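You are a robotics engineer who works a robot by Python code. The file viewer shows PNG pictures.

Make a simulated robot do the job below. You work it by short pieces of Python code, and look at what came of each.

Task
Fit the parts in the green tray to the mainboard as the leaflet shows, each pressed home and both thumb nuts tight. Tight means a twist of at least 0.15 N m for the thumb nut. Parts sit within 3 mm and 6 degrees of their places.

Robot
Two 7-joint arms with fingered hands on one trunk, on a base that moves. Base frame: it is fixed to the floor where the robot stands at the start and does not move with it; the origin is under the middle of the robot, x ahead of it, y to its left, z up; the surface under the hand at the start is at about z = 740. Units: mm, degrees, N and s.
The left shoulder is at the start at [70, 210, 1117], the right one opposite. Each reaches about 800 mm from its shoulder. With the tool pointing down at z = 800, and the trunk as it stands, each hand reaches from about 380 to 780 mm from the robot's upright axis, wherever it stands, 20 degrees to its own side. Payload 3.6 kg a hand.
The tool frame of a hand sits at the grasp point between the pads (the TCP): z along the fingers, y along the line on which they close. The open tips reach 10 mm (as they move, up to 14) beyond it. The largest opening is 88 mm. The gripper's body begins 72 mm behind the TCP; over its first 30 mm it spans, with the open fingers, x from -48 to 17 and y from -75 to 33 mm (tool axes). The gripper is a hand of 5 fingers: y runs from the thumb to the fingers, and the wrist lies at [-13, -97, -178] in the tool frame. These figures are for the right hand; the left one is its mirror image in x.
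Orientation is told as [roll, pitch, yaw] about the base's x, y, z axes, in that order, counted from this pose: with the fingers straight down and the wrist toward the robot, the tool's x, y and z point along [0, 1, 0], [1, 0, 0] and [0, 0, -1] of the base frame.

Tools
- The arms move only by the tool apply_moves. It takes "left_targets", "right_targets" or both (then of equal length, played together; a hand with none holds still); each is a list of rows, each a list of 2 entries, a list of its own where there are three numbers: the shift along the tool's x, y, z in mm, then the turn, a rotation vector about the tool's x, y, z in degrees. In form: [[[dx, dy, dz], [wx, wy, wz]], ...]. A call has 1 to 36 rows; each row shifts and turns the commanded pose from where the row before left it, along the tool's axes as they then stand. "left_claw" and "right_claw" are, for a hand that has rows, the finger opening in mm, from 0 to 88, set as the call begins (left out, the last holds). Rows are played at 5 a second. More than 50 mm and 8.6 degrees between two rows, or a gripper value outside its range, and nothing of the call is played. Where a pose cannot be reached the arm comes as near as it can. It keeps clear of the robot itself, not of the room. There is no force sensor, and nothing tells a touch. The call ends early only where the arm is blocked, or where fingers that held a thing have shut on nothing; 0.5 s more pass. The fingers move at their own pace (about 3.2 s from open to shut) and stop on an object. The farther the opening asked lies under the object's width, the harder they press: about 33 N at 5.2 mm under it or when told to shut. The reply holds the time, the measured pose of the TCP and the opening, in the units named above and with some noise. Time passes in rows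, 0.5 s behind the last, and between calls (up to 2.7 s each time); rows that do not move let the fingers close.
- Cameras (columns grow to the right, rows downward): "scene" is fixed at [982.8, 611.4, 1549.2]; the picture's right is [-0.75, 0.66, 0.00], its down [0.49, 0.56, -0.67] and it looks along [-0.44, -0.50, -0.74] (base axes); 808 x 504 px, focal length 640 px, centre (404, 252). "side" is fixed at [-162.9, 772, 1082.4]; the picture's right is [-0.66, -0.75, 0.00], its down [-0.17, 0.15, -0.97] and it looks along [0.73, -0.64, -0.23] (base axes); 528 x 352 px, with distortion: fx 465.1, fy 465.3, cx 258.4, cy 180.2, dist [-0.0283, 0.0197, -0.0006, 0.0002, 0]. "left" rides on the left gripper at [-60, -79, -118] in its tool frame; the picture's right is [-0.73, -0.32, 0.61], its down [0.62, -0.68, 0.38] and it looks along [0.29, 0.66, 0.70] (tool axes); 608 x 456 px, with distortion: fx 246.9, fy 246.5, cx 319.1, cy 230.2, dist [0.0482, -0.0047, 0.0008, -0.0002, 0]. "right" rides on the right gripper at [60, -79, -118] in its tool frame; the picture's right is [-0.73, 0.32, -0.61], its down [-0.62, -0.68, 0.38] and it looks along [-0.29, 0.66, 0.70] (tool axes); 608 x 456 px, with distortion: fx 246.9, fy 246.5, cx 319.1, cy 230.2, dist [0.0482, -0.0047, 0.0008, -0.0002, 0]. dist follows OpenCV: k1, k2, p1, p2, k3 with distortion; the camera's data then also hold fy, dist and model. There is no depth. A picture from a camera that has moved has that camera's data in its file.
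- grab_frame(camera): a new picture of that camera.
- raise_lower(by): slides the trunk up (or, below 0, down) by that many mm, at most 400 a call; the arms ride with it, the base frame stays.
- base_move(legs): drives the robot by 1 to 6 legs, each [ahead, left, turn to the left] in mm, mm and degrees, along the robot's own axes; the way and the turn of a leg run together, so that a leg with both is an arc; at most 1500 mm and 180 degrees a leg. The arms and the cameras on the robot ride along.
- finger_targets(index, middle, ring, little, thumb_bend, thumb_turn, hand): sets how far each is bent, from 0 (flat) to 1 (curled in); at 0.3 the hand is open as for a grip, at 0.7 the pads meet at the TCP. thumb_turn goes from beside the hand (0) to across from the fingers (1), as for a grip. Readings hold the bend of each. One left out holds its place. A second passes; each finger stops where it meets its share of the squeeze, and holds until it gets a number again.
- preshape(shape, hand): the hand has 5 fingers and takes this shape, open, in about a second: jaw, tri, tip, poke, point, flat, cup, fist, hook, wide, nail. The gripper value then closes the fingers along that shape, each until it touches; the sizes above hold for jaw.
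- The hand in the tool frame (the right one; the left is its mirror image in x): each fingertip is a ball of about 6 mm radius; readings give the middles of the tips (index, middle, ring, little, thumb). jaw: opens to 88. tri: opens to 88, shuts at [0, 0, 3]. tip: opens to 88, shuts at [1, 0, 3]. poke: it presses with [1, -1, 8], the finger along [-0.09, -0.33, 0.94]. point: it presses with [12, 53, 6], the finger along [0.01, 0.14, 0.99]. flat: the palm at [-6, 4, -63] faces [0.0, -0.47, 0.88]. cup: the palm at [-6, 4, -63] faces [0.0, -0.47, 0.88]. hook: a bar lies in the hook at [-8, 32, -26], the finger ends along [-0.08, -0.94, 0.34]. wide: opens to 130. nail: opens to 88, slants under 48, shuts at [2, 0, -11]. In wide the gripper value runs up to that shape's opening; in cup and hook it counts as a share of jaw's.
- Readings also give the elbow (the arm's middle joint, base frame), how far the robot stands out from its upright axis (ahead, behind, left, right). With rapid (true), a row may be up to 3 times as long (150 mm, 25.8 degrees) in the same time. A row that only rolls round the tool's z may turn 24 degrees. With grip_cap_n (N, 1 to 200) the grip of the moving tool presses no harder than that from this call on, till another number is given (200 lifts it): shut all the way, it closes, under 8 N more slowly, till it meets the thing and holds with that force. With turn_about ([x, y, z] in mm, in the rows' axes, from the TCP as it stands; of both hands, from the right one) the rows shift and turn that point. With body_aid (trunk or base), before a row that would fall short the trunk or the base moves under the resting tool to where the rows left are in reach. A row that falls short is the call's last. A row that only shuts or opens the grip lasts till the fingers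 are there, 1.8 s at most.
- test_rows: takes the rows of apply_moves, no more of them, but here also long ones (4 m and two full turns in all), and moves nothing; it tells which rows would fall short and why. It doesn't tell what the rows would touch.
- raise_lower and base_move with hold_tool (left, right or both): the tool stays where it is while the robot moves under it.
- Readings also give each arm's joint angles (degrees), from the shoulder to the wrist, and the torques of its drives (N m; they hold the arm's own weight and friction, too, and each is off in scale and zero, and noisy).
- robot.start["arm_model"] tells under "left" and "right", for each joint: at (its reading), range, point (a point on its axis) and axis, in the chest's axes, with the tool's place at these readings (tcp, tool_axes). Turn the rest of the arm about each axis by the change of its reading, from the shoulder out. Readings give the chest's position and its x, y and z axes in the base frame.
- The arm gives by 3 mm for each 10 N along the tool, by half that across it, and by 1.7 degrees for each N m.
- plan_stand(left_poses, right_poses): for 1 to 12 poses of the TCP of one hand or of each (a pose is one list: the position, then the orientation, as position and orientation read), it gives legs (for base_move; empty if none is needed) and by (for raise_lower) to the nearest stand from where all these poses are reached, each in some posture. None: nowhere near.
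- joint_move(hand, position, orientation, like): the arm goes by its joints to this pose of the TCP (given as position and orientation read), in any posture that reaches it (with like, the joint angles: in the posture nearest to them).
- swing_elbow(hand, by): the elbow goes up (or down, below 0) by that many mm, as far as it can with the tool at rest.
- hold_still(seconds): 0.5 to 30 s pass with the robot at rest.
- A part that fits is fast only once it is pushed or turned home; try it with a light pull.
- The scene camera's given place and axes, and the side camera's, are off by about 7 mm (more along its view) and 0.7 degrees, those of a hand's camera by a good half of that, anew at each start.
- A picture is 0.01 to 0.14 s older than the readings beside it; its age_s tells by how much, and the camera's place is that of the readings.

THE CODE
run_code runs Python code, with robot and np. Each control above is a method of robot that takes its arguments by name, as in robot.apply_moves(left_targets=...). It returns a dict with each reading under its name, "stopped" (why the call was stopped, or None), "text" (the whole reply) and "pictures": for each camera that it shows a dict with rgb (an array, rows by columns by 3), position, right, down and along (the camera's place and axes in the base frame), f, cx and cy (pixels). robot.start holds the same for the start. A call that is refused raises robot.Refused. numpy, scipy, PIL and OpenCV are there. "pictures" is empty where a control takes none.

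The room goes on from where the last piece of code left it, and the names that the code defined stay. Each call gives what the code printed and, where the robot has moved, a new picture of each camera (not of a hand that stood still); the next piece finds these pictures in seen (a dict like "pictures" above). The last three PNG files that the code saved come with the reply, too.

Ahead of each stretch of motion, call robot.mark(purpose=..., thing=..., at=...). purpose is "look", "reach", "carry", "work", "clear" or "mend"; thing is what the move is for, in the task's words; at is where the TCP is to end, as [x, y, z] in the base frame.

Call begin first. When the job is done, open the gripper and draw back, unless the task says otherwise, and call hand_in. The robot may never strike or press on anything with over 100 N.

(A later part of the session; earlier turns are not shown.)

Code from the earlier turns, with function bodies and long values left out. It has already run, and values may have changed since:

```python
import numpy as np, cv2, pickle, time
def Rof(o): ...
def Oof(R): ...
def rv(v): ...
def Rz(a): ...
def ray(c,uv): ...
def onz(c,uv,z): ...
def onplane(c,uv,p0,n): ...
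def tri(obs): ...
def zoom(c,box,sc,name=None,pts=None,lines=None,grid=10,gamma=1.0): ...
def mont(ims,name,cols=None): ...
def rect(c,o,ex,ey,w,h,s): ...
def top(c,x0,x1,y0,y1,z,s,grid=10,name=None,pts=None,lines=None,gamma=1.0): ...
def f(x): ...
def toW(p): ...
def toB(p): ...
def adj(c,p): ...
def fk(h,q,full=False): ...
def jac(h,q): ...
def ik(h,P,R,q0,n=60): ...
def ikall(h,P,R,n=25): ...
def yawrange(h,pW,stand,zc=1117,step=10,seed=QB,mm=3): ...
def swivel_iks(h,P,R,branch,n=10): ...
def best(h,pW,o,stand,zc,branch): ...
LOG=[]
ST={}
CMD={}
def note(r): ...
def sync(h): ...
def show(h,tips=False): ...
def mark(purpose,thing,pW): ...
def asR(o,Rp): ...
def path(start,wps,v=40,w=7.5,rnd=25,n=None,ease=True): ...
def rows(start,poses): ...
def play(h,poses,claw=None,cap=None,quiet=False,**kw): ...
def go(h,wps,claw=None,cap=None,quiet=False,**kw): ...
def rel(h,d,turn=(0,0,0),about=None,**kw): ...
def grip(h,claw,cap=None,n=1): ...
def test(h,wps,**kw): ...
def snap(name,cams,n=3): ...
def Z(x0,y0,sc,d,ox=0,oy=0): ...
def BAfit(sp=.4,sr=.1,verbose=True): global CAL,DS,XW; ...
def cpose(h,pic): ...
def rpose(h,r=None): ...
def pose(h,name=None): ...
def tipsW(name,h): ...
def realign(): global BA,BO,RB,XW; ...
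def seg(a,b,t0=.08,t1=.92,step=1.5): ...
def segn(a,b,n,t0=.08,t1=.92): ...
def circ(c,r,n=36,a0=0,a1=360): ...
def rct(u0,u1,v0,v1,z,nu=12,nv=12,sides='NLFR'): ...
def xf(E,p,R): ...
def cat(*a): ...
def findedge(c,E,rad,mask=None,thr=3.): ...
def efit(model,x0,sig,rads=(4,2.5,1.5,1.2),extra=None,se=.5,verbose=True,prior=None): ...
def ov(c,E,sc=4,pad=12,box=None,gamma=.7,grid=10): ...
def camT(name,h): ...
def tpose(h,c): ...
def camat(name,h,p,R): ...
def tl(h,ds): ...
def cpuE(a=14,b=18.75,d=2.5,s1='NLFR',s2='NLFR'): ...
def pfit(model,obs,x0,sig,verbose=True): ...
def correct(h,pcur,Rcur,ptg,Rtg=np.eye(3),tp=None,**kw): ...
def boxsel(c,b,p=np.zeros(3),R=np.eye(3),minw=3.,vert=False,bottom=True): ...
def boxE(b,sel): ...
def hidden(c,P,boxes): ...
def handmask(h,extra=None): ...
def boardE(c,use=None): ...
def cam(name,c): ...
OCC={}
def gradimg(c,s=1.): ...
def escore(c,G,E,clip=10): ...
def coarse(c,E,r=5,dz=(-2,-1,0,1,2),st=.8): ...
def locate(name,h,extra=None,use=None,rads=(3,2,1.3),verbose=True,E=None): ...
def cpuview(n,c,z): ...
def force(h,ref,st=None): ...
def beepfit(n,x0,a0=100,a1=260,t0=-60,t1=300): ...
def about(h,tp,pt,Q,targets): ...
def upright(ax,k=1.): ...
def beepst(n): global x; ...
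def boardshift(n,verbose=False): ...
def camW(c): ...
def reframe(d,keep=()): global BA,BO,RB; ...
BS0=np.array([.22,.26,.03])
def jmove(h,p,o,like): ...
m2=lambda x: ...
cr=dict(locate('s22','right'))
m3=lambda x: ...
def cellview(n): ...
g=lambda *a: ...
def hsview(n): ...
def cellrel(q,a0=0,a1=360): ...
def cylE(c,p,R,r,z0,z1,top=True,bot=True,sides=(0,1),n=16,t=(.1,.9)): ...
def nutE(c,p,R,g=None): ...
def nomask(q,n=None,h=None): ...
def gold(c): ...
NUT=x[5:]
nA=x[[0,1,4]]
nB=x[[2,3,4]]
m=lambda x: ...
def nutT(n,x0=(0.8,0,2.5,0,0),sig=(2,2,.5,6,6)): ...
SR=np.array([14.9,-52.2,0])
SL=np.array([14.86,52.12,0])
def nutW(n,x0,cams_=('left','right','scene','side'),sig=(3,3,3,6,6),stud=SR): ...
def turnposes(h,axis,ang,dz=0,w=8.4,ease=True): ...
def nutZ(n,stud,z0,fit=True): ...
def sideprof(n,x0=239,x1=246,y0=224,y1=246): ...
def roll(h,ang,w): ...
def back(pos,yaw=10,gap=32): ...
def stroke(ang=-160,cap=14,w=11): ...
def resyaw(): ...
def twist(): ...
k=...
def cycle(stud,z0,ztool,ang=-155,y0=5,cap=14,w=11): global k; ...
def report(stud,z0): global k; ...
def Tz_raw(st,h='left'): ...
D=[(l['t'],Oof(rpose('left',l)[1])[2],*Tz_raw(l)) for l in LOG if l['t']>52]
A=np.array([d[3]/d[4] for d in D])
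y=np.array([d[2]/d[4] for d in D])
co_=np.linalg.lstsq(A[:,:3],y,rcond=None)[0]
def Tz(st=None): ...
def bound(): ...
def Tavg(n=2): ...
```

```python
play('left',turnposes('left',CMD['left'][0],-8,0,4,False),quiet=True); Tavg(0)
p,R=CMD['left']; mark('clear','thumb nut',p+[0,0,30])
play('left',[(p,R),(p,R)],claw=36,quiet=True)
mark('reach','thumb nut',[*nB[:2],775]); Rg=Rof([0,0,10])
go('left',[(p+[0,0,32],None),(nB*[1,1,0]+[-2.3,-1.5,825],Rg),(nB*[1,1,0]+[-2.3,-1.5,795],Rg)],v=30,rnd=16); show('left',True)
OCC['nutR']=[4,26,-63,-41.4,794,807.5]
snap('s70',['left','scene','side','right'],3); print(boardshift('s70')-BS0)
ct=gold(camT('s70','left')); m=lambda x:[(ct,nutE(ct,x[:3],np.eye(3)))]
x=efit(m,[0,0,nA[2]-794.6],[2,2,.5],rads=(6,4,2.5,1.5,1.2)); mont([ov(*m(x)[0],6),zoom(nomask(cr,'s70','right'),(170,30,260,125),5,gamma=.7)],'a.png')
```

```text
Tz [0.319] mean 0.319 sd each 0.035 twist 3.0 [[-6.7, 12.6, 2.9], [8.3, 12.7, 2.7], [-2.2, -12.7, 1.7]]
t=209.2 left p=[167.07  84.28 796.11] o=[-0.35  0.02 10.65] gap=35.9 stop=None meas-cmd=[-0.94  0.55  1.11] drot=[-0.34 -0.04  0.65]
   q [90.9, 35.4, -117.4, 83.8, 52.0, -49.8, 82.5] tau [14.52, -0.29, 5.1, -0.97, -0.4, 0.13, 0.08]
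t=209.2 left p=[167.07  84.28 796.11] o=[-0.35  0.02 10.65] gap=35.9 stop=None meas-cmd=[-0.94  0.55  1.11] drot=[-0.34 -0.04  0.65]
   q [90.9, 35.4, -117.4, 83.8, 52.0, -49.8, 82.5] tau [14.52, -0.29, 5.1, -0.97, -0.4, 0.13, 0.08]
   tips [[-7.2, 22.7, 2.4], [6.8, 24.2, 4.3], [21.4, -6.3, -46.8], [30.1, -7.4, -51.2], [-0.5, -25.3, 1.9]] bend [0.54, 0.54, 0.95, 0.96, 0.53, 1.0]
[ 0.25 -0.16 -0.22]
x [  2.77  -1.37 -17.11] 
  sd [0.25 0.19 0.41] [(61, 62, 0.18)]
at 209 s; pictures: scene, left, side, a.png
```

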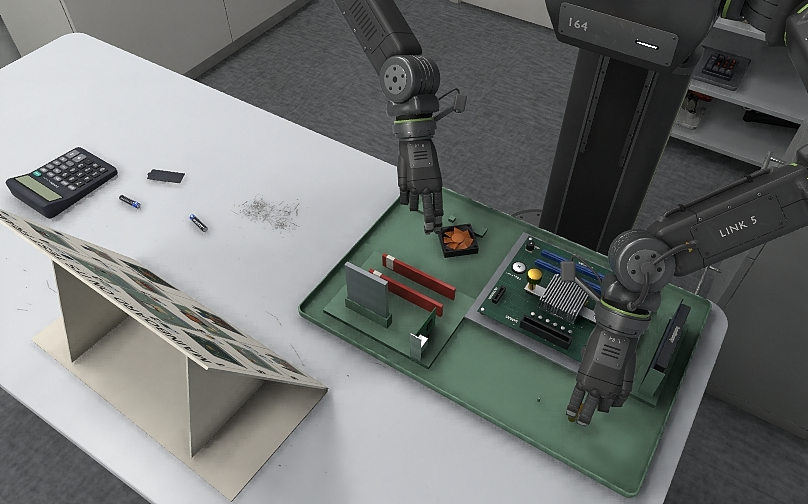

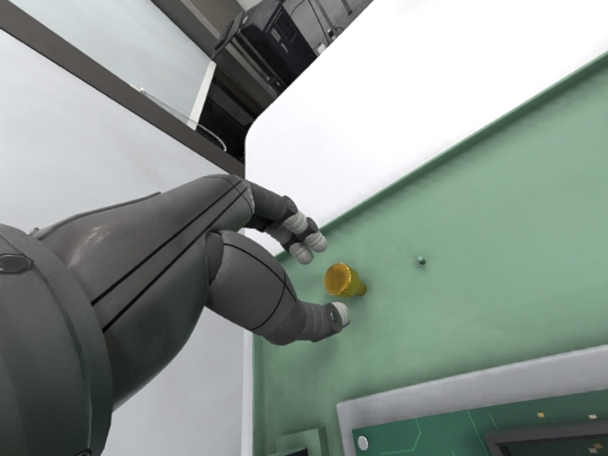

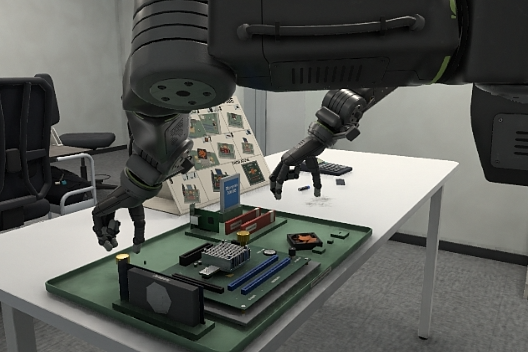

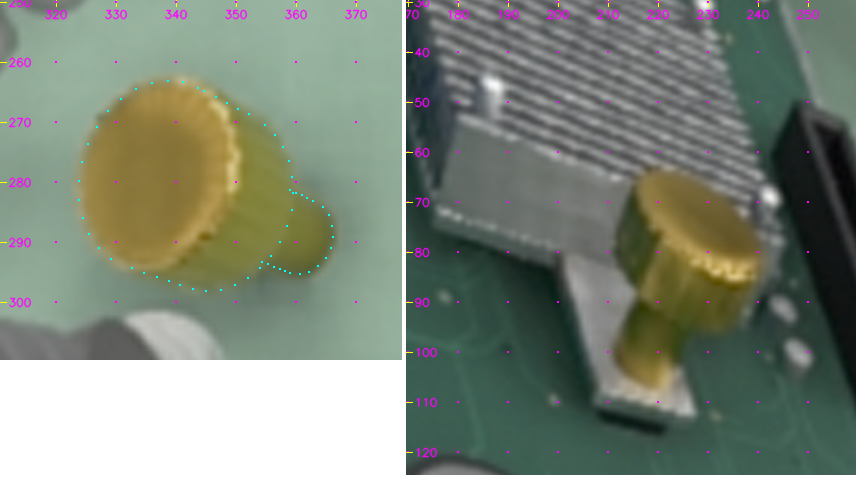

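```python
play('left',tl('left',[[-.8,1.3,4],[-.5,.8,7],[0,0,6],[0,0,2.8]]))
snap('s71',['left'],2); x,o1=nutT('s71',sig=(2,2,.7,.01,.01))
if abs(x[0]-.6)<1.6 and abs(x[1])<1.6:
    grip('left',0,14)
    mark('carry','thumb nut',[14.9,52.1,807])
    p,R=CMD['left']; Rg=Rof([0,0,0])
    ps=[(p+[0,0,4],R),(p+[0,0,13],R)]; ps+=path(ps[-1],[(p*[1,1,0]+[0,0,834],None),(SL+[0,0,834],Rg),(SL+[-.3,-.3,817],Rg)],v=22,rnd=16)
    play('left',ps)
    snap('s72',['left'],2); x,o=nutT('s72',x)
    xn,bot,xt,tp=nutW('s73',x,('left','scene','side'),sig=(3,3,.5,6,6),stud=SL)
    print(robot.test_rows(left_targets=rows(CMD['left'],turnposes('left',CMD['left'][0],-160,w=8,ease=False)))['text'])
```

```text
t=210.5 left p=[170.44  83.   775.6 ] o=[-0.21 -0.02 10.62] gap=35.9 stop=None meas-cmd=[0.13 0.19 0.4 ] drot=[-0.21 -0.05  0.62]
   q [88.2, 33.7, -118.1, 80.7, 50.2, -47.7, 83.9] tau [14.61, 0.26, 5.12, -0.86, -0.41, 0.05, 0.07]
x [0.99 0.14 2.74 0.   0.  ] 
  sd [0.3  0.23 0.45 0.01 0.01] [(72, 74, 0.29)]
t=212.5 left p=[170.55  83.37 775.56] o=[-0.2  -0.05 10.65] gap=15.5 stop=None meas-cmd=[0.25 0.56 0.36] drot=[-0.18 -0.08  0.65]
   q [88.2, 33.8, -118.1, 80.7, 50.1, -47.7, 83.9] tau [15.15, -0.52, 5.17, -0.87, -0.29, 0.08, 0.07]
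   tips [[-8.4, 12.4, 3.4], [6.9, 12.5, 2.6], [20.6, -6.5, -51.5], [29.9, -6.8, -56.1], [0.3, -14.7, 1.8]] bend [0.63, 0.64, 0.99, 1.0, 0.62, 1.0]
t=216.1 left p=[ 14.4   51.38 818.11] o=[-0.31 -0.24  0.72] gap=14.6 stop=None meas-cmd=[-0.16 -0.44  1.11] drot=[-0.31 -0.24  0.72]
   q [95.4, 49.1, -121.0, 123.3, 36.0, -62.8, 95.9] tau [11.24, -1.15, 5.15, 0.14, -0.4, -0.05, 0.02]
x [-0.98 -1.18  2.8   0.66 -2.91] 
  sd [0.34 0.23 0.42 0.37 0.47] [(60, 74, 0.23)]
x [-0.56  1.32  0.81 -0.1   0.12 -0.14] 
  sd [0.36 0.33 0.15 0.08 0.1  0.07] [(283, 481, 0.19)]
  true tool [ 13.86  52.7  817.07] [-0.46 -0.14  0.83] true-cmd [-0.7   0.88  0.07] true-cam [-0.54  1.31 -1.03] true-read [ 0.05  1.01 -2.93]
x [ 13.12  51.94 819.83  -0.8   -2.46] 
  sd [0.22 0.18 0.18 0.47 0.5 ] [(48, 62, 0.23), (16, 62, 0.35), (51, 62, 0.31)]
nut top [ 13.12  51.94 819.83] bottom [ 14.53  51.49 787.06] in tool [-0.74 -0.76  2.76 -0.37 -2.3 ] tips [[-8.4, 12.4, 3.4], [9.3, 12.4, 3.1], [0.3, -14.7, 1.8]]
every row is in reach
left fingertips at the last pose, as now bent (base frame): [[389.0, 379.0, 815.0], [400.0, 367.0, 815.0], [420.0, 367.0, 873.0], [427.0, 359.0, 877.0], [417.0, 390.0, 816.0]]
at 216 s; pictures: scene, left, side, a.png
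```

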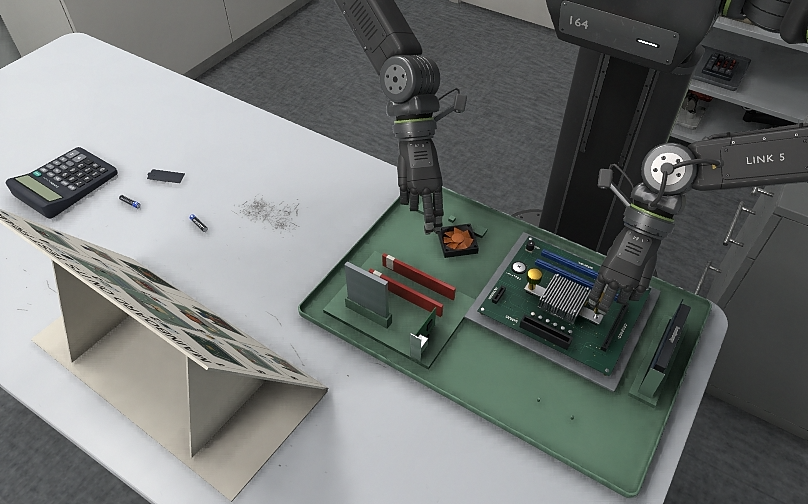

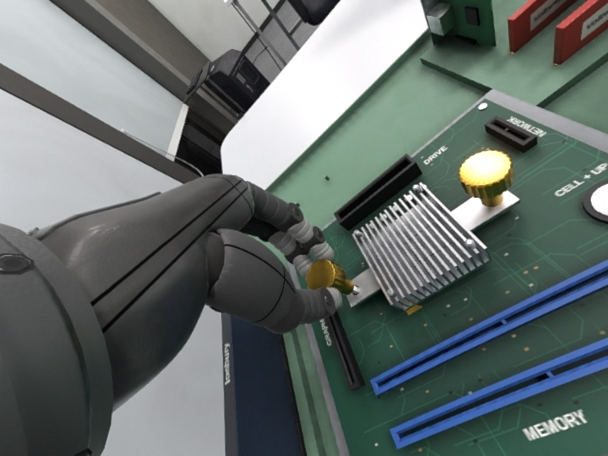

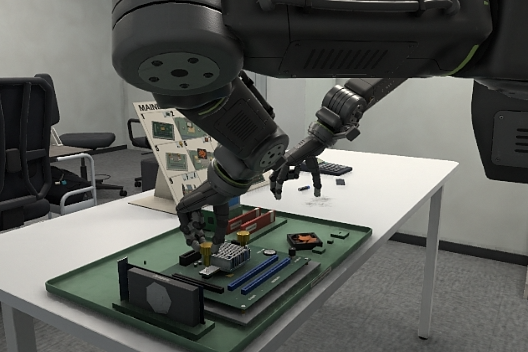

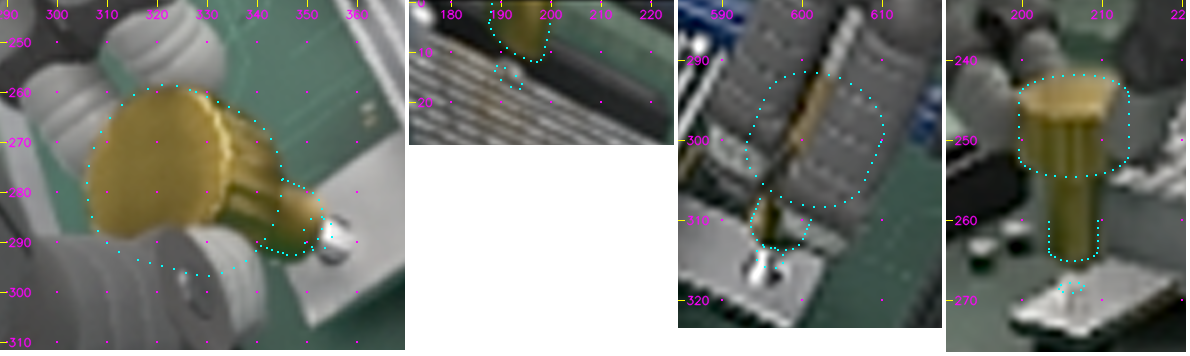

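```python
p,R=CMD['left']; ref=dict(ST); Q=rv([.4,2.3,0]); b_=bot+(p-tp[0])
play('left',[(b_+Q@(p-b_)+[.35,.45,-dz],Q@R) for dz in (1.5,3.2,5,6.6,8.2,9.6,10.9)]); print(force('left',ref))
xn,bot,xt,tp=nutW('s74',xt,('left','scene','side'),sig=(3,3,.7,6,6),stud=SL)
```

```text
t=218.1 left p=[ 16.51  52.01 807.73] o=[0.12 1.78 0.63] gap=14.9 stop=None meas-cmd=[ 0.4  -0.05  1.62] drot=[-0.28 -0.52  0.63]
   q [94.5, 47.9, -121.0, 120.9, 38.2, -61.9, 94.3] tau [9.5, -0.52, 3.73, 0.72, -0.07, 0.01, 0.04]
[ 0.84 -0.11  3.32  0.06  0.04 -0.01]
x [ 0.98  0.36 -0.35 -0.22 -0.33 -0.  ] 
  sd [0.33 0.25 0.13 0.06 0.1  0.06] [(310, 510, 0.29)]
  true tool [ 15.53  52.36 807.65] [0.42 1.73 0.89] true-cmd [-0.58  0.3   1.54] true-cam [-0.98  0.36 -0.07] true-read [-1.29  0.02 -1.25]
x [ 15.34  51.99 810.49  -1.19   1.03] 
  sd [0.24 0.2  0.18 0.48 0.53] [(50, 62, 0.31), (20, 62, 0.64), (51, 62, 0.29)]
nut top [ 15.34  51.99 810.49] bottom [ 14.75  51.31 777.69] in tool [-0.29 -0.35  2.83 -1.59 -0.68] tips [[-6.6, 13.0, 2.8], [6.2, 12.1, 3.4], [0.3, -14.7, 1.8]]
at 218 s; pictures: scene, left, side, a.png
```

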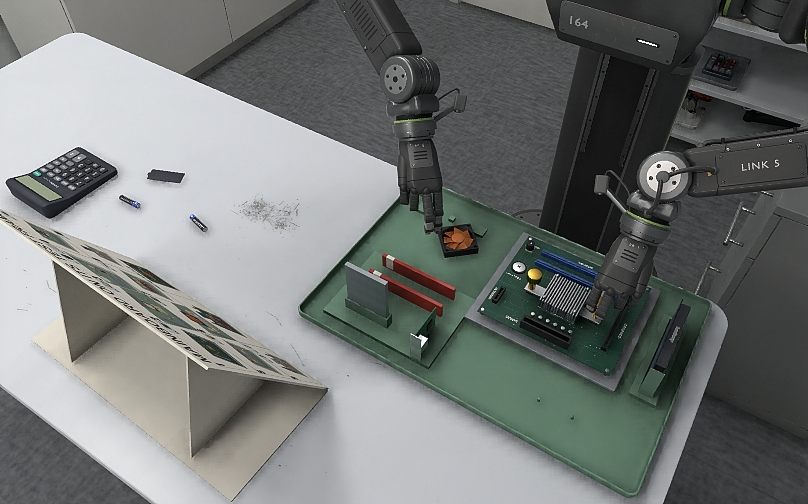

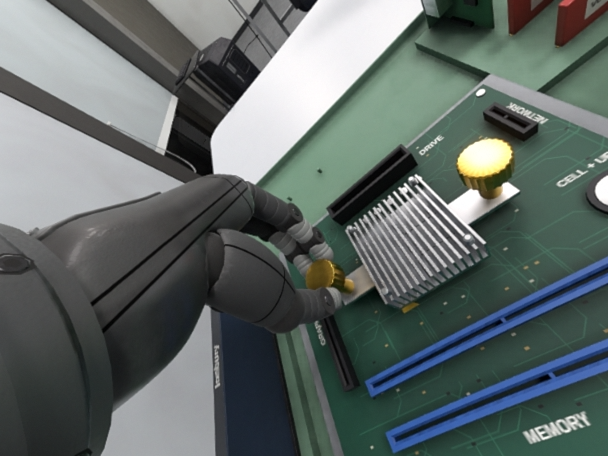

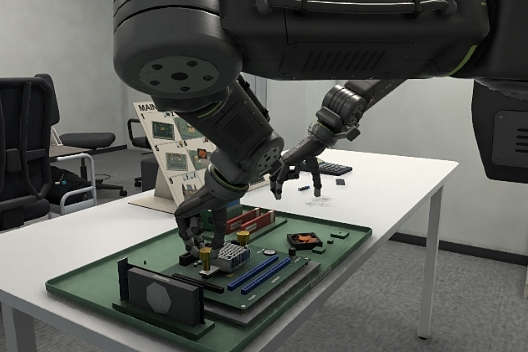

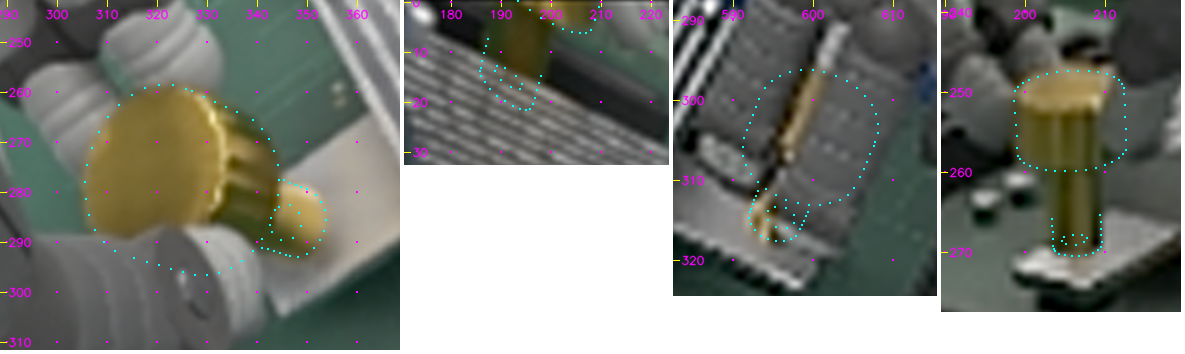

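```python
k=75
mark('work','thumb nut',CMD['left'][0])
play('left',turnposes('left',CMD['left'][0]+[-.3,0,0],-155,-.3),quiet=True); report(SL,810.4); print(Tz())
p,R=CMD['left']
def cycle(stud,z0,ztool,ang=-155,y0=5,cap=14,w=11,pos=None):
    global k
    back(CMD['left'][0] if pos is None else pos,y0); resyaw()
    snap(f'b{k}',['left'],2); c=locate(f'b{k}','left',[[[300,255],[335,255],[355,285],[345,300],[300,295]]],verbose=False); p,R=tpose('left',c)
    ct=gold(camT(f'b{k}','left')); x=efit(lambda x:[(ct,cylE(ct,x[:3],np.eye(3),NUT[0],-NUT[1],-.4,n=24))],[0,0,z0-p[2]],[2,2,.3],verbose=False)
    d=(stud+[.1,-.1,ztool])-p; print(' open: tool',p,'yaw',Oof(R)[2].round(1),'nut in tool',x,'corr',d)
    assert np.linalg.norm(x[:2])<3.5
    d=np.clip(d,-1.5,1.5)*.7; P,Rr=CMD['left']; first=[(P+d,Rr)] if np.linalg.norm(d)>.6 else []
    sv=CMD['left']; CMD['left']=(first or [sv])[-1]; ps=first+[CMD['left']]+roll('left',ang,w); CMD['left']=sv
    play('left',ps,claw=0,cap=cap,quiet=True); report(stud,z0-.3); print('Tz',Tz())
tot=155
if not bound():
    for i in range(3):
        cycle(SL,810.4-.35*i,806.3-.3*i,ang=-160,y0=5,pos=(p+[0,0,1.2]) if i==0 else None); tot+=160
        if bound(): break
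print(tot)
```

```text
t 222.8 gap 14.4 tau [14.98, 0.46, 3.39, -2.11, -0.32, -0.38, 0.08] twist 0.3
tool [ 15.72  51.06 808.24] [   0.54    1.63 -154.41] true-cmd [ 0.18 -0.87  2.42] tips [[-6.6, 13.0, 2.8], [6.2, 12.1, 3.4], [-0.5, -14.7, 2.3]] chest [-7.9, 86.7, 1117.8]
nut top z {'left': 811.27, 'right': 811.45, 'scene': 809.94, 'side': 809.03}
(-0.047, 0.03)
 open: tool [ 15.96  52.29 807.02] yaw 5.7 nut in tool [-1.09 -0.18  3.47] corr [-1.   -0.27 -0.72]
t 232.0 gap 14.2 tau [15.56, -0.4, 4.26, -1.72, 0.37, -0.87, 0.13] twist -0.5
tool [ 14.99  51.36 807.21] [   0.26   -0.56 -154.32] true-cmd [ 0.14 -0.38  0.7 ] tips [[-6.6, 12.1, 2.5], [6.7, 12.3, 4.0], [0.6, -15.4, 2.1]] chest [-8.1, 87.0, 1116.9]
nut top z {'left': 810.96, 'right': 811.26, 'scene': 809.51, 'side': 810.36}
Tz (-0.047, 0.031)
 open: tool [ 14.4   51.97 806.46] yaw 5.5 nut in tool [ 0.64 -0.09  3.72] corr [ 0.56  0.05 -0.46]
t 240.8 gap 15.7 tau [16.72, -1.08, 5.17, -1.02, 1.01, -0.94, 0.02] twist -0.3
tool [ 15.18  51.58 806.88] [   0.12   -0.68 -154.39] true-cmd [ 0.34 -0.17  0.37] tips [[-7.2, 11.7, 3.3], [7.1, 11.8, 2.6], [0.2, -15.3, 1.6]] chest [-8.2, 87.4, 1116.0]
nut top z {'left': 810.49, 'right': 810.91, 'scene': 809.24, 'side': 810.11}
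Tz (0.057, 0.031)
 open: tool [ 14.93  52.02 807.16] yaw 5.9 nut in tool [ 0.3  -0.16  2.68] corr [ 0.03 -0.   -1.46]
t 250.3 gap 15.1 tau [15.53, -1.25, 4.68, -0.68, 0.7, -0.41, -0.01] twist 0.7
tool [ 15.38  51.28 805.99] [   0.33   -0.5  -154.16] true-cmd [ 0.52 -0.46  0.51] tips [[-7.4, 12.3, 3.0], [8.2, 12.0, 1.8], [-0.3, -15.1, 1.9]] chest [-8.3, 87.2, 1116.3]
nut top z {'left': 810.2, 'right': 810.44, 'scene': 809.13, 'side': 809.35}
Tz (0.014, 0.031)
635
at 250 s; pictures: scene, left, side, a.png
```

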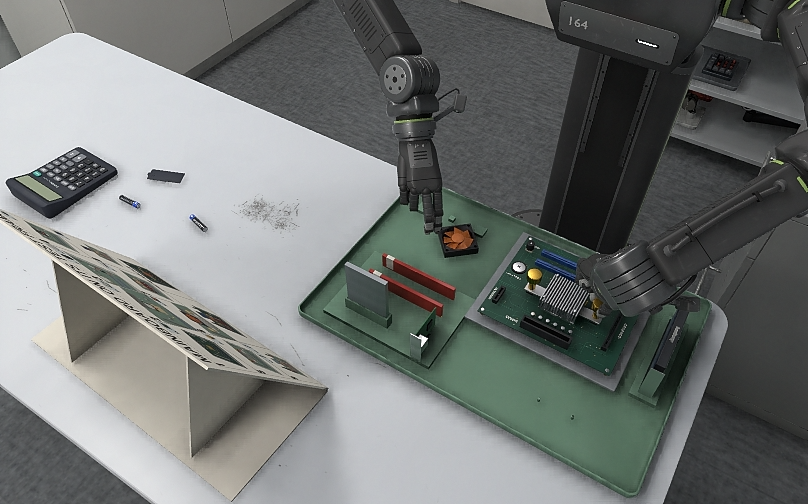

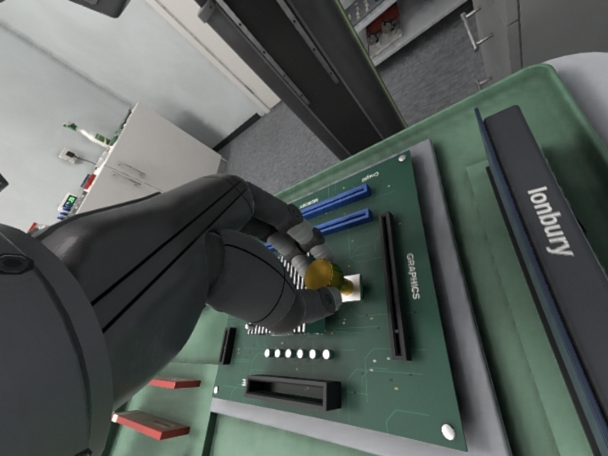

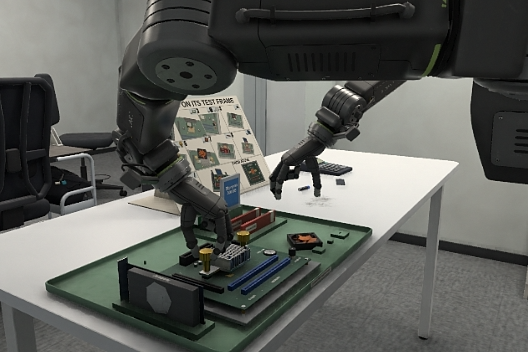

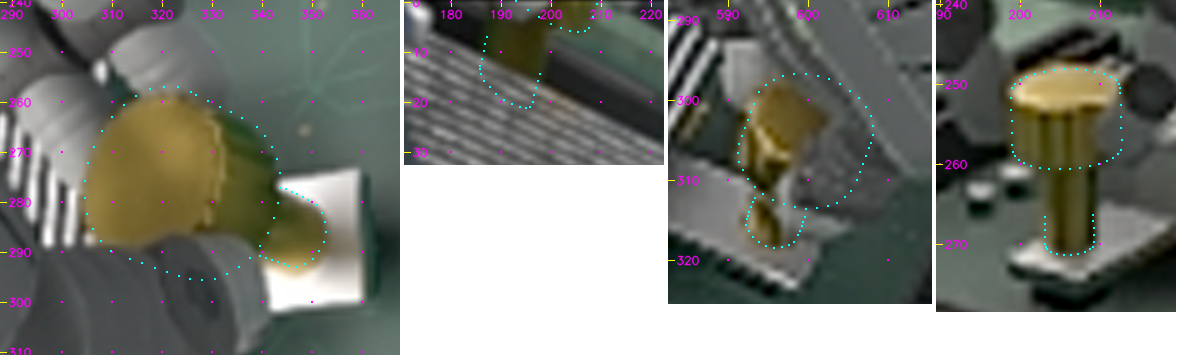

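```python
for i in range(5):
    cycle(SL,809.6-.35*i,805.8-.25*i,ang=-160,y0=5); tot+=160
    if bound(): break
print(tot)
```

```text
yaw resync 0.8
 open: tool [ 15.09  52.51 805.15] yaw 6.0 nut in tool [-0.3  -0.79  4.48] corr [-0.13 -0.49  0.65]
t 259.2 gap 13.6 tau [16.59, -0.23, 4.28, -1.83, 0.27, -0.86, 0.16] twist 1.8
tool [ 15.02  50.81 805.32] [   0.09   -0.68 -154.02] true-cmd [ 0.15 -0.93 -0.17] tips [[-7.4, 13.4, 3.4], [8.3, 10.7, 3.4], [-1.3, -15.5, 2.1]] chest [-8.0, 86.6, 1118.0]
nut top z {'left': 809.63, 'right': 809.86, 'scene': 808.42, 'side': 809.41}
Tz (-0.077, 0.031)
 open: tool [ 14.88  52.16 805.49] yaw 5.1 nut in tool [-0.02 -0.46  3.84] corr [ 0.08 -0.14  0.06]
t 268.2 gap 14.3 tau [15.59, -0.37, 3.8, -0.77, 0.35, -1.02, 0.15] twist 0.5
tool [ 15.42  50.83 805.7 ] [   0.32   -0.73 -154.9 ] true-cmd [ 0.55 -0.91  0.22] tips [[-7.9, 11.9, 3.8], [7.0, 11.5, 4.2], [-1.0, -15.0, 2.3]] chest [-7.7, 86.2, 1115.8]
nut top z {'left': 809.39, 'right': 810.35, 'scene': 808.95, 'side': 808.68}
Tz (-0.044, 0.031)
 open: tool [ 15.28  52.28 804.97] yaw 5.2 nut in tool [-0.43 -0.5   3.94] corr [-0.32 -0.26  0.33]
t 276.9 gap 13.2 tau [17.58, -0.01, 4.61, -2.58, 0.12, -0.39, 0.1] twist -0.5
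tool [ 14.21  50.94 804.02] [   0.4    -0.27 -155.09] true-cmd [-0.65 -0.81 -1.47] tips [[-8.4, 12.6, 3.7], [7.9, 12.1, 2.8], [0.2, -15.6, 2.0]] chest [-7.1, 86.5, 1117.1]
nut top z {'left': 808.91, 'right': 808.91, 'scene': 808.89, 'side': 808.73}
Tz (-0.086, 0.031)
 open: tool [ 14.89  51.49 805.58] yaw 5.1 nut in tool [0.18 0.08 3.05] corr [ 0.07  0.53 -0.53]
t 285.7 gap 12.9 tau [15.91, 0.3, 4.75, -2.57, 0.05, -0.3, 0.01] twist 0.9
tool [ 15.17  51.95 805.78] [  -0.2    -0.56 -155.19] true-cmd [0.3  0.21 0.3 ] tips [[-7.8, 11.1, 4.4], [7.7, 12.3, 2.6], [-0.9, -15.1, 1.6]] chest [-8.9, 86.1, 1118.9]
nut top z {'left': 808.32, 'right': 808.68, 'scene': 807.96, 'side': 810.09}
Tz (0.002, 0.031)
 open: tool [ 15.24  51.08 805.25] yaw 5.4 nut in tool [-0.37  0.68  3.12] corr [-0.28  0.94 -0.45]
t 295.1 gap 14.4 tau [15.52, 0.87, 3.86, -1.42, 0.1, -0.76, 0.13] twist -0.7
tool [ 14.23  51.17 803.97] [   0.58   -0.5  -154.66] true-cmd [-0.44 -1.22 -1.2 ] tips [[-8.1, 12.9, 3.3], [7.0, 12.8, 2.7], [0.2, -13.8, 1.8]] chest [-7.7, 86.8, 1117.6]
nut top z {'left': 807.79, 'right': 808.71, 'scene': 808.29, 'side': 808.66}
Tz (-0.054, 0.031)
1435
at 295 s; pictures: scene, side, a.png
```

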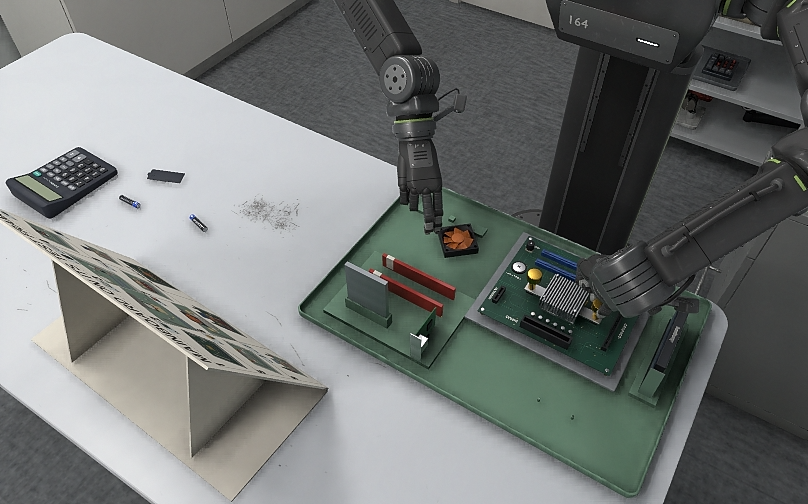

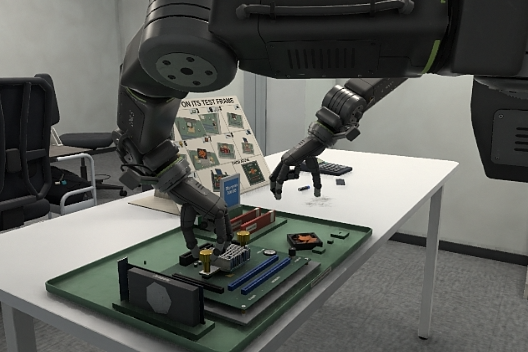

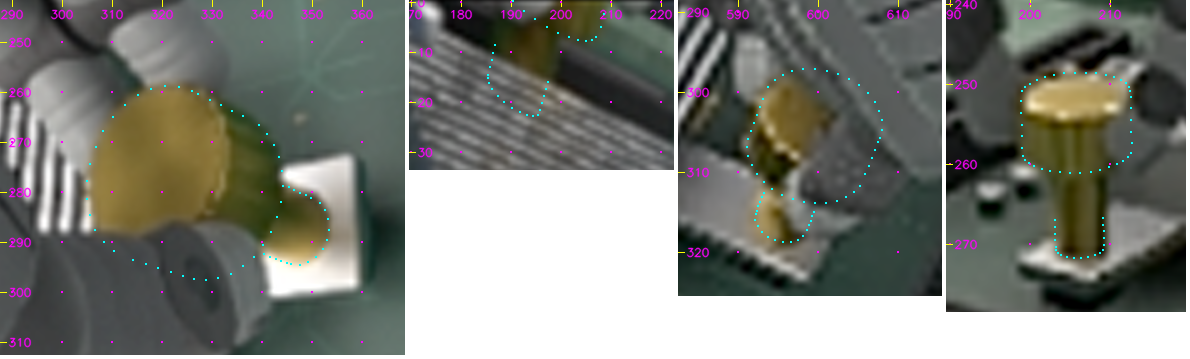

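```python
cycle(SL,807.9,804.6,ang=-120,y0=5,cap=16); tot+=120
for a in (-22,-18):
    if Tz()[0]>.09 or twist()>3.5: break
    play('left',turnposes('left',CMD['left'][0],a,0,7,False),quiet=True); tot-=a; print(tot,Tz(),twist(),ST['left_finger_gap'])
report(SL,807.5); print(tot)
```

```text
open: tool [ 15.36  52.95 805.74] yaw 5.1 nut in tool [-0.82 -1.04  2.22] corr [-0.4  -0.93 -1.14]
t 302.4 gap 15.0 tau [12.19, -0.55, 5.08, 1.61, 0.97, -1.0, 0.09] twist 3.1
tool [ 15.18  50.55 803.55] [   0.1    -0.97 -114.44] true-cmd [ 0.79 -1.2  -0.82] tips [[-6.5, 12.4, 2.9], [9.1, 11.2, 2.6], [-1.8, -15.3, 1.8]] chest [-8.0, 88.7, 1117.2]
nut top z {'left': 807.82, 'right': 808.79, 'scene': 807.5, 'side': 807.83}
Tz (0.095, 0.032)
t 302.4 gap 15.0 tau [12.19, -0.55, 5.08, 1.61, 0.97, -1.0, 0.09] twist 3.1
tool [ 15.19  50.57 803.6 ] [   0.1    -0.96 -114.44] true-cmd [ 0.8  -1.18 -0.77] tips [[-6.5, 12.4, 2.9], [9.1, 11.2, 2.6], [-1.8, -15.3, 1.8]] chest [-8.0, 88.7, 1117.2]
nut top z {'left': 807.86, 'right': 808.42, 'scene': 807.51, 'side': 807.89}
1555
at 302 s; pictures: scene, left, side, a.png
```

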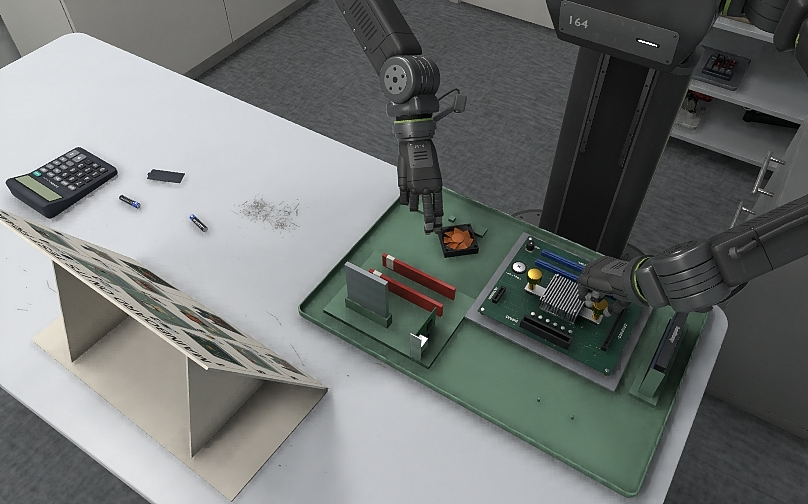

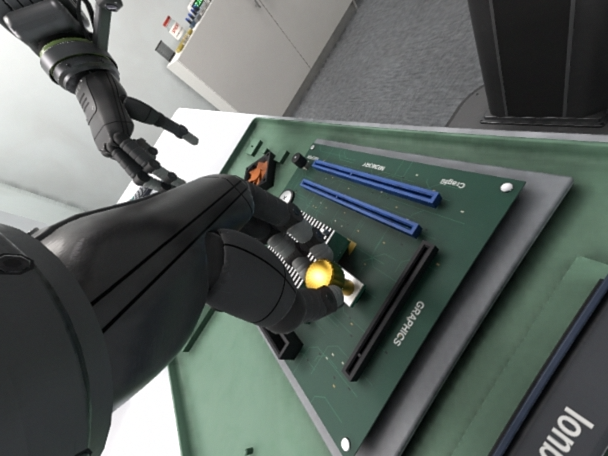

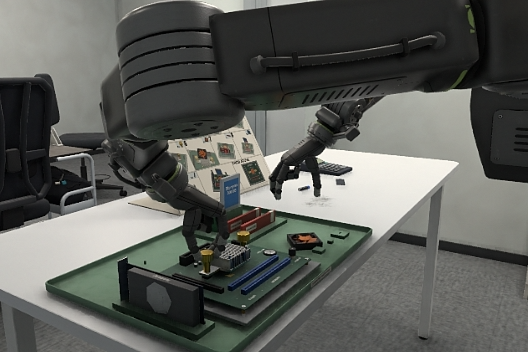

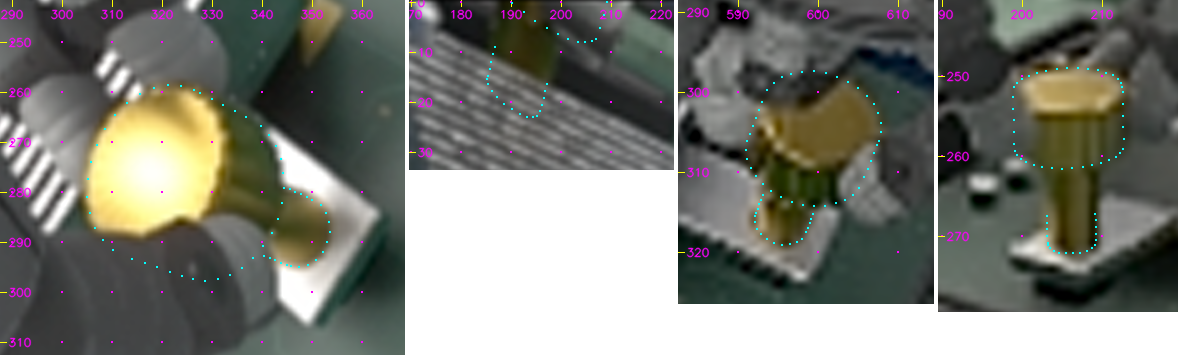

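```python
p,R=CMD['left']
ps=[(p+np.array([0,.7,.5])*t,Rz(-22*t)@R) for t in (.2,.4,.6,.8,1)]
play('left',ps,cap=21,quiet=True); m_=Tavg(1)
if m_<.24:
    play('left',turnposes('left',CMD['left'][0],-12,0,4,False),quiet=True); m_=Tavg(1)
report(SL,807.5)
```

```text
Tz [0.2, 0.093] mean 0.147 sd each 0.031 twist 1.4 [[-8.7, 12.0, 3.0], [7.4, 11.0, 3.5], [-2.0, -14.2, 1.9]]
Tz [0.207, 0.154] mean 0.18 sd each 0.031 twist 0.9 [[-7.1, 11.9, 2.5], [7.4, 11.0, 3.5], [-0.7, -15.0, 2.5]]
t 306.0 gap 13.7 tau [14.8, -0.21, 4.03, -0.42, 0.31, -1.31, 0.03] twist 0.9
tool [ 14.    50.45 803.38] [   0.09   -0.82 -148.76] true-cmd [-0.39 -1.99 -1.49] tips [[-7.1, 11.9, 2.5], [7.4, 11.0, 3.5], [-0.7, -15.0, 2.5]] chest [-7.3, 87.2, 1116.0]
nut top z {'left': 807.49, 'right': 808.65, 'scene': 807.81, 'side': 808.21}
at 306 s; pictures: scene, left, side, a.png
```

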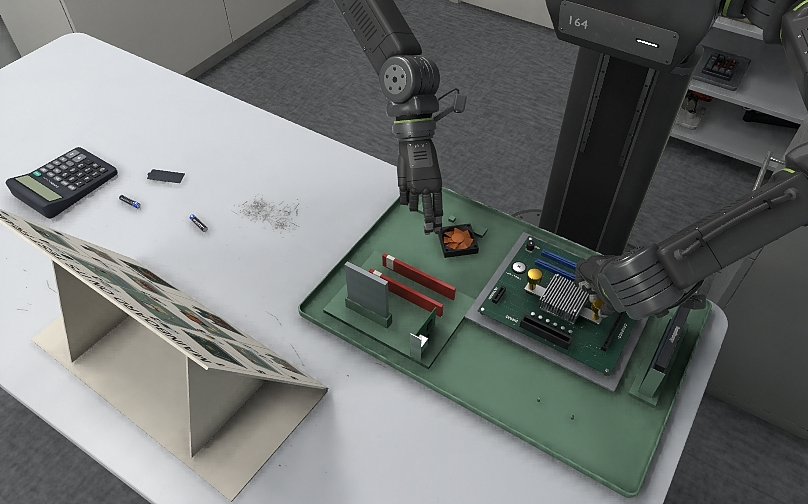

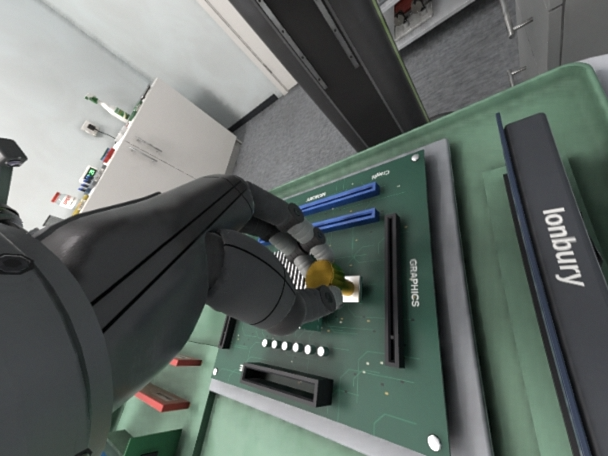

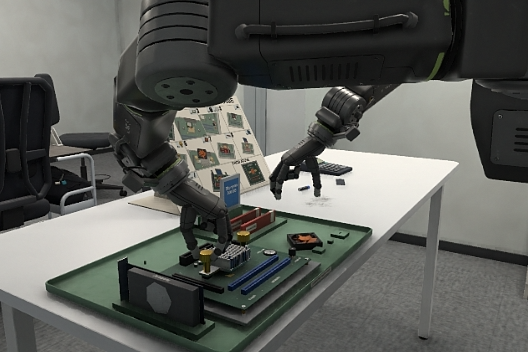

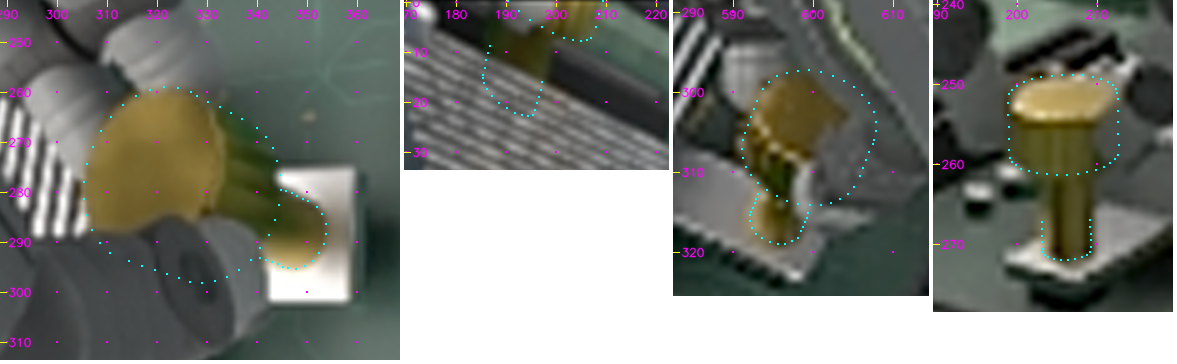

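```python
play('left',turnposes('left',CMD['left'][0],-11,0,4,False)); m_=Tavg(1)
```

```text
t=307.4 left p=[ 15.08  50.89 804.46] o=[   0.45   -0.28 -159.35] gap=14.4 stop=None meas-cmd=[ 0.69 -1.55 -0.41] drot=[-0.52  0.11  0.65]
   q [96.7, 24.9, -130.9, 70.1, 142.9, -80.5, -134.2] tau [16.84, -0.77, 4.26, -2.49, -0.01, -0.29, -0.16]
Tz [0.193, 0.206] mean 0.2 sd each 0.031 twist -0.1 [[-6.8, 11.1, 3.1], [4.0, 13.2, 3.1], [-1.3, -13.8, 2.3]]
at 308 s; pictures: scene, left, side
```

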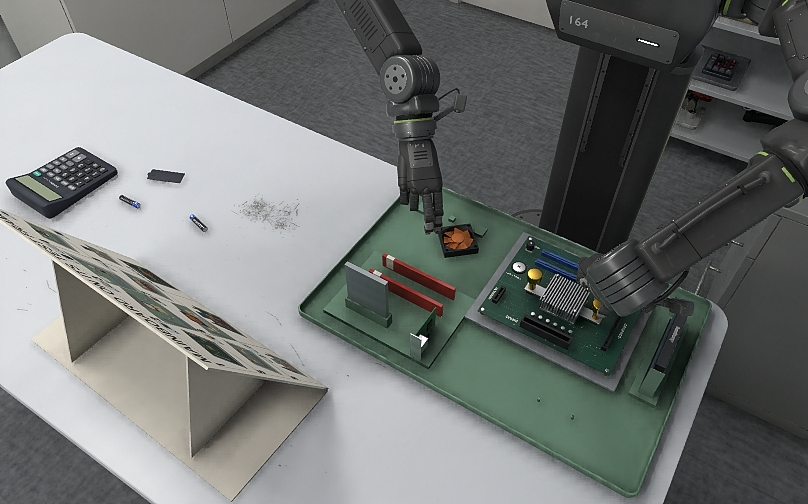

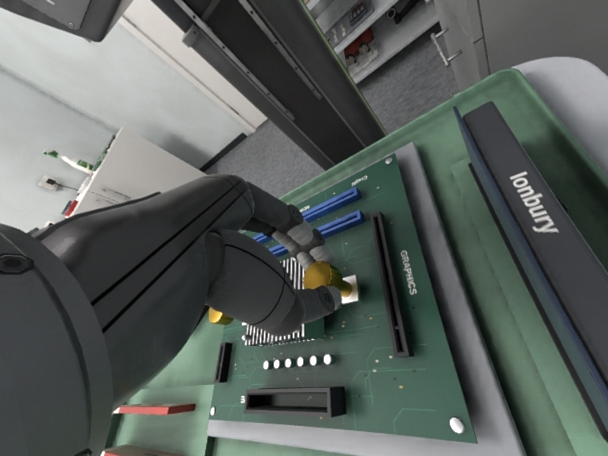

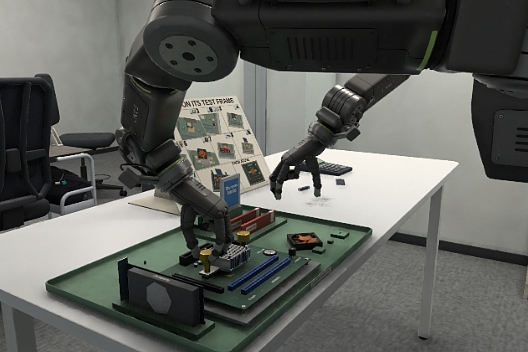

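```python
back(CMD['left'][0]+[.3,.3,.5],-110,gap=28); print('open',Tz())
play('left',[CMD['left']]+turnposes('left',CMD['left'][0],-30,0,5,False),claw=0,cap=21); m_=Tavg(1)
```

```text
open (-0.088, 0.032)
t=313.5 left p=[ 17.04  49.59 804.42] o=[   0.76   -0.44 -139.48] gap=15.1 stop=None meas-cmd=[ 2.34 -3.15 -0.95] drot=[-0.87 -0.15  0.53]
   q [90.6, 34.8, -116.7, 74.9, 136.0, -75.7, -114.5] tau [14.68, 0.15, 3.54, -0.3, 0.24, -1.54, 0.09]
   tips [[-8.4, 13.0, 2.9], [8.8, 11.0, 3.0], [20.2, -3.7, -55.1], [30.8, -4.9, -59.4], [-7.2, -12.2, 1.2]] bend [0.63, 0.66, 1.0, 1.0, 0.63, 0.98]
Tz [0.136, 0.204] mean 0.17 sd each 0.031 twist 6.5 [[-7.5, 13.4, 2.4], [8.6, 12.3, 2.7], [-5.9, -11.6, 2.2]]
at 314 s; pictures: scene, left, side
```

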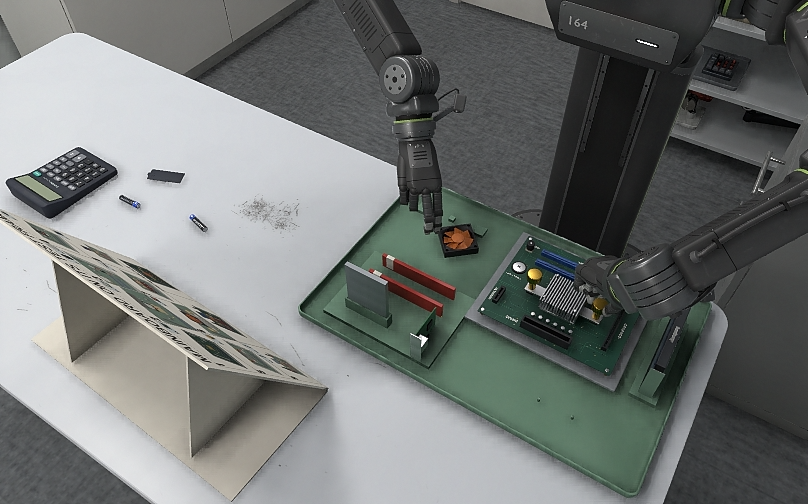

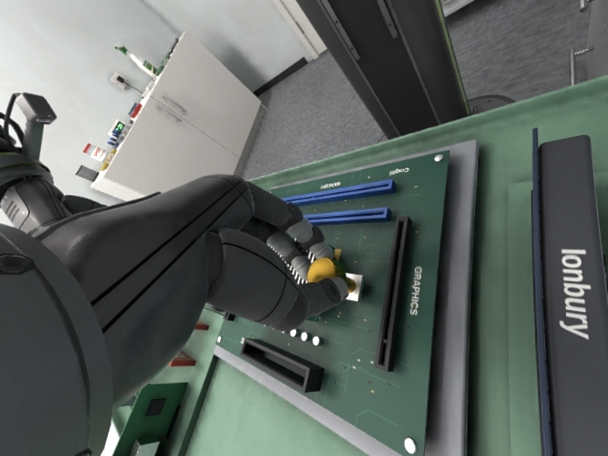

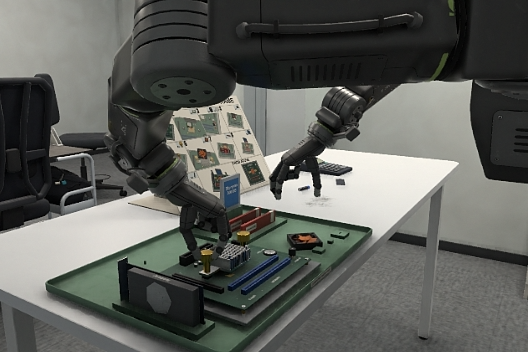

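```python
play('left',[CMD['left']]*2+turnposes('left',CMD['left'][0],-12,0,3,False),cap=23,quiet=True); m_=Tavg(1)
```

```text
Tz [0.281, 0.25] mean 0.266 sd each 0.031 twist 2.7 [[-6.2, 11.3, 3.0], [7.8, 13.1, 3.4], [-1.9, -13.2, 2.1]]
at 316 s; pictures: scene, left, side
```

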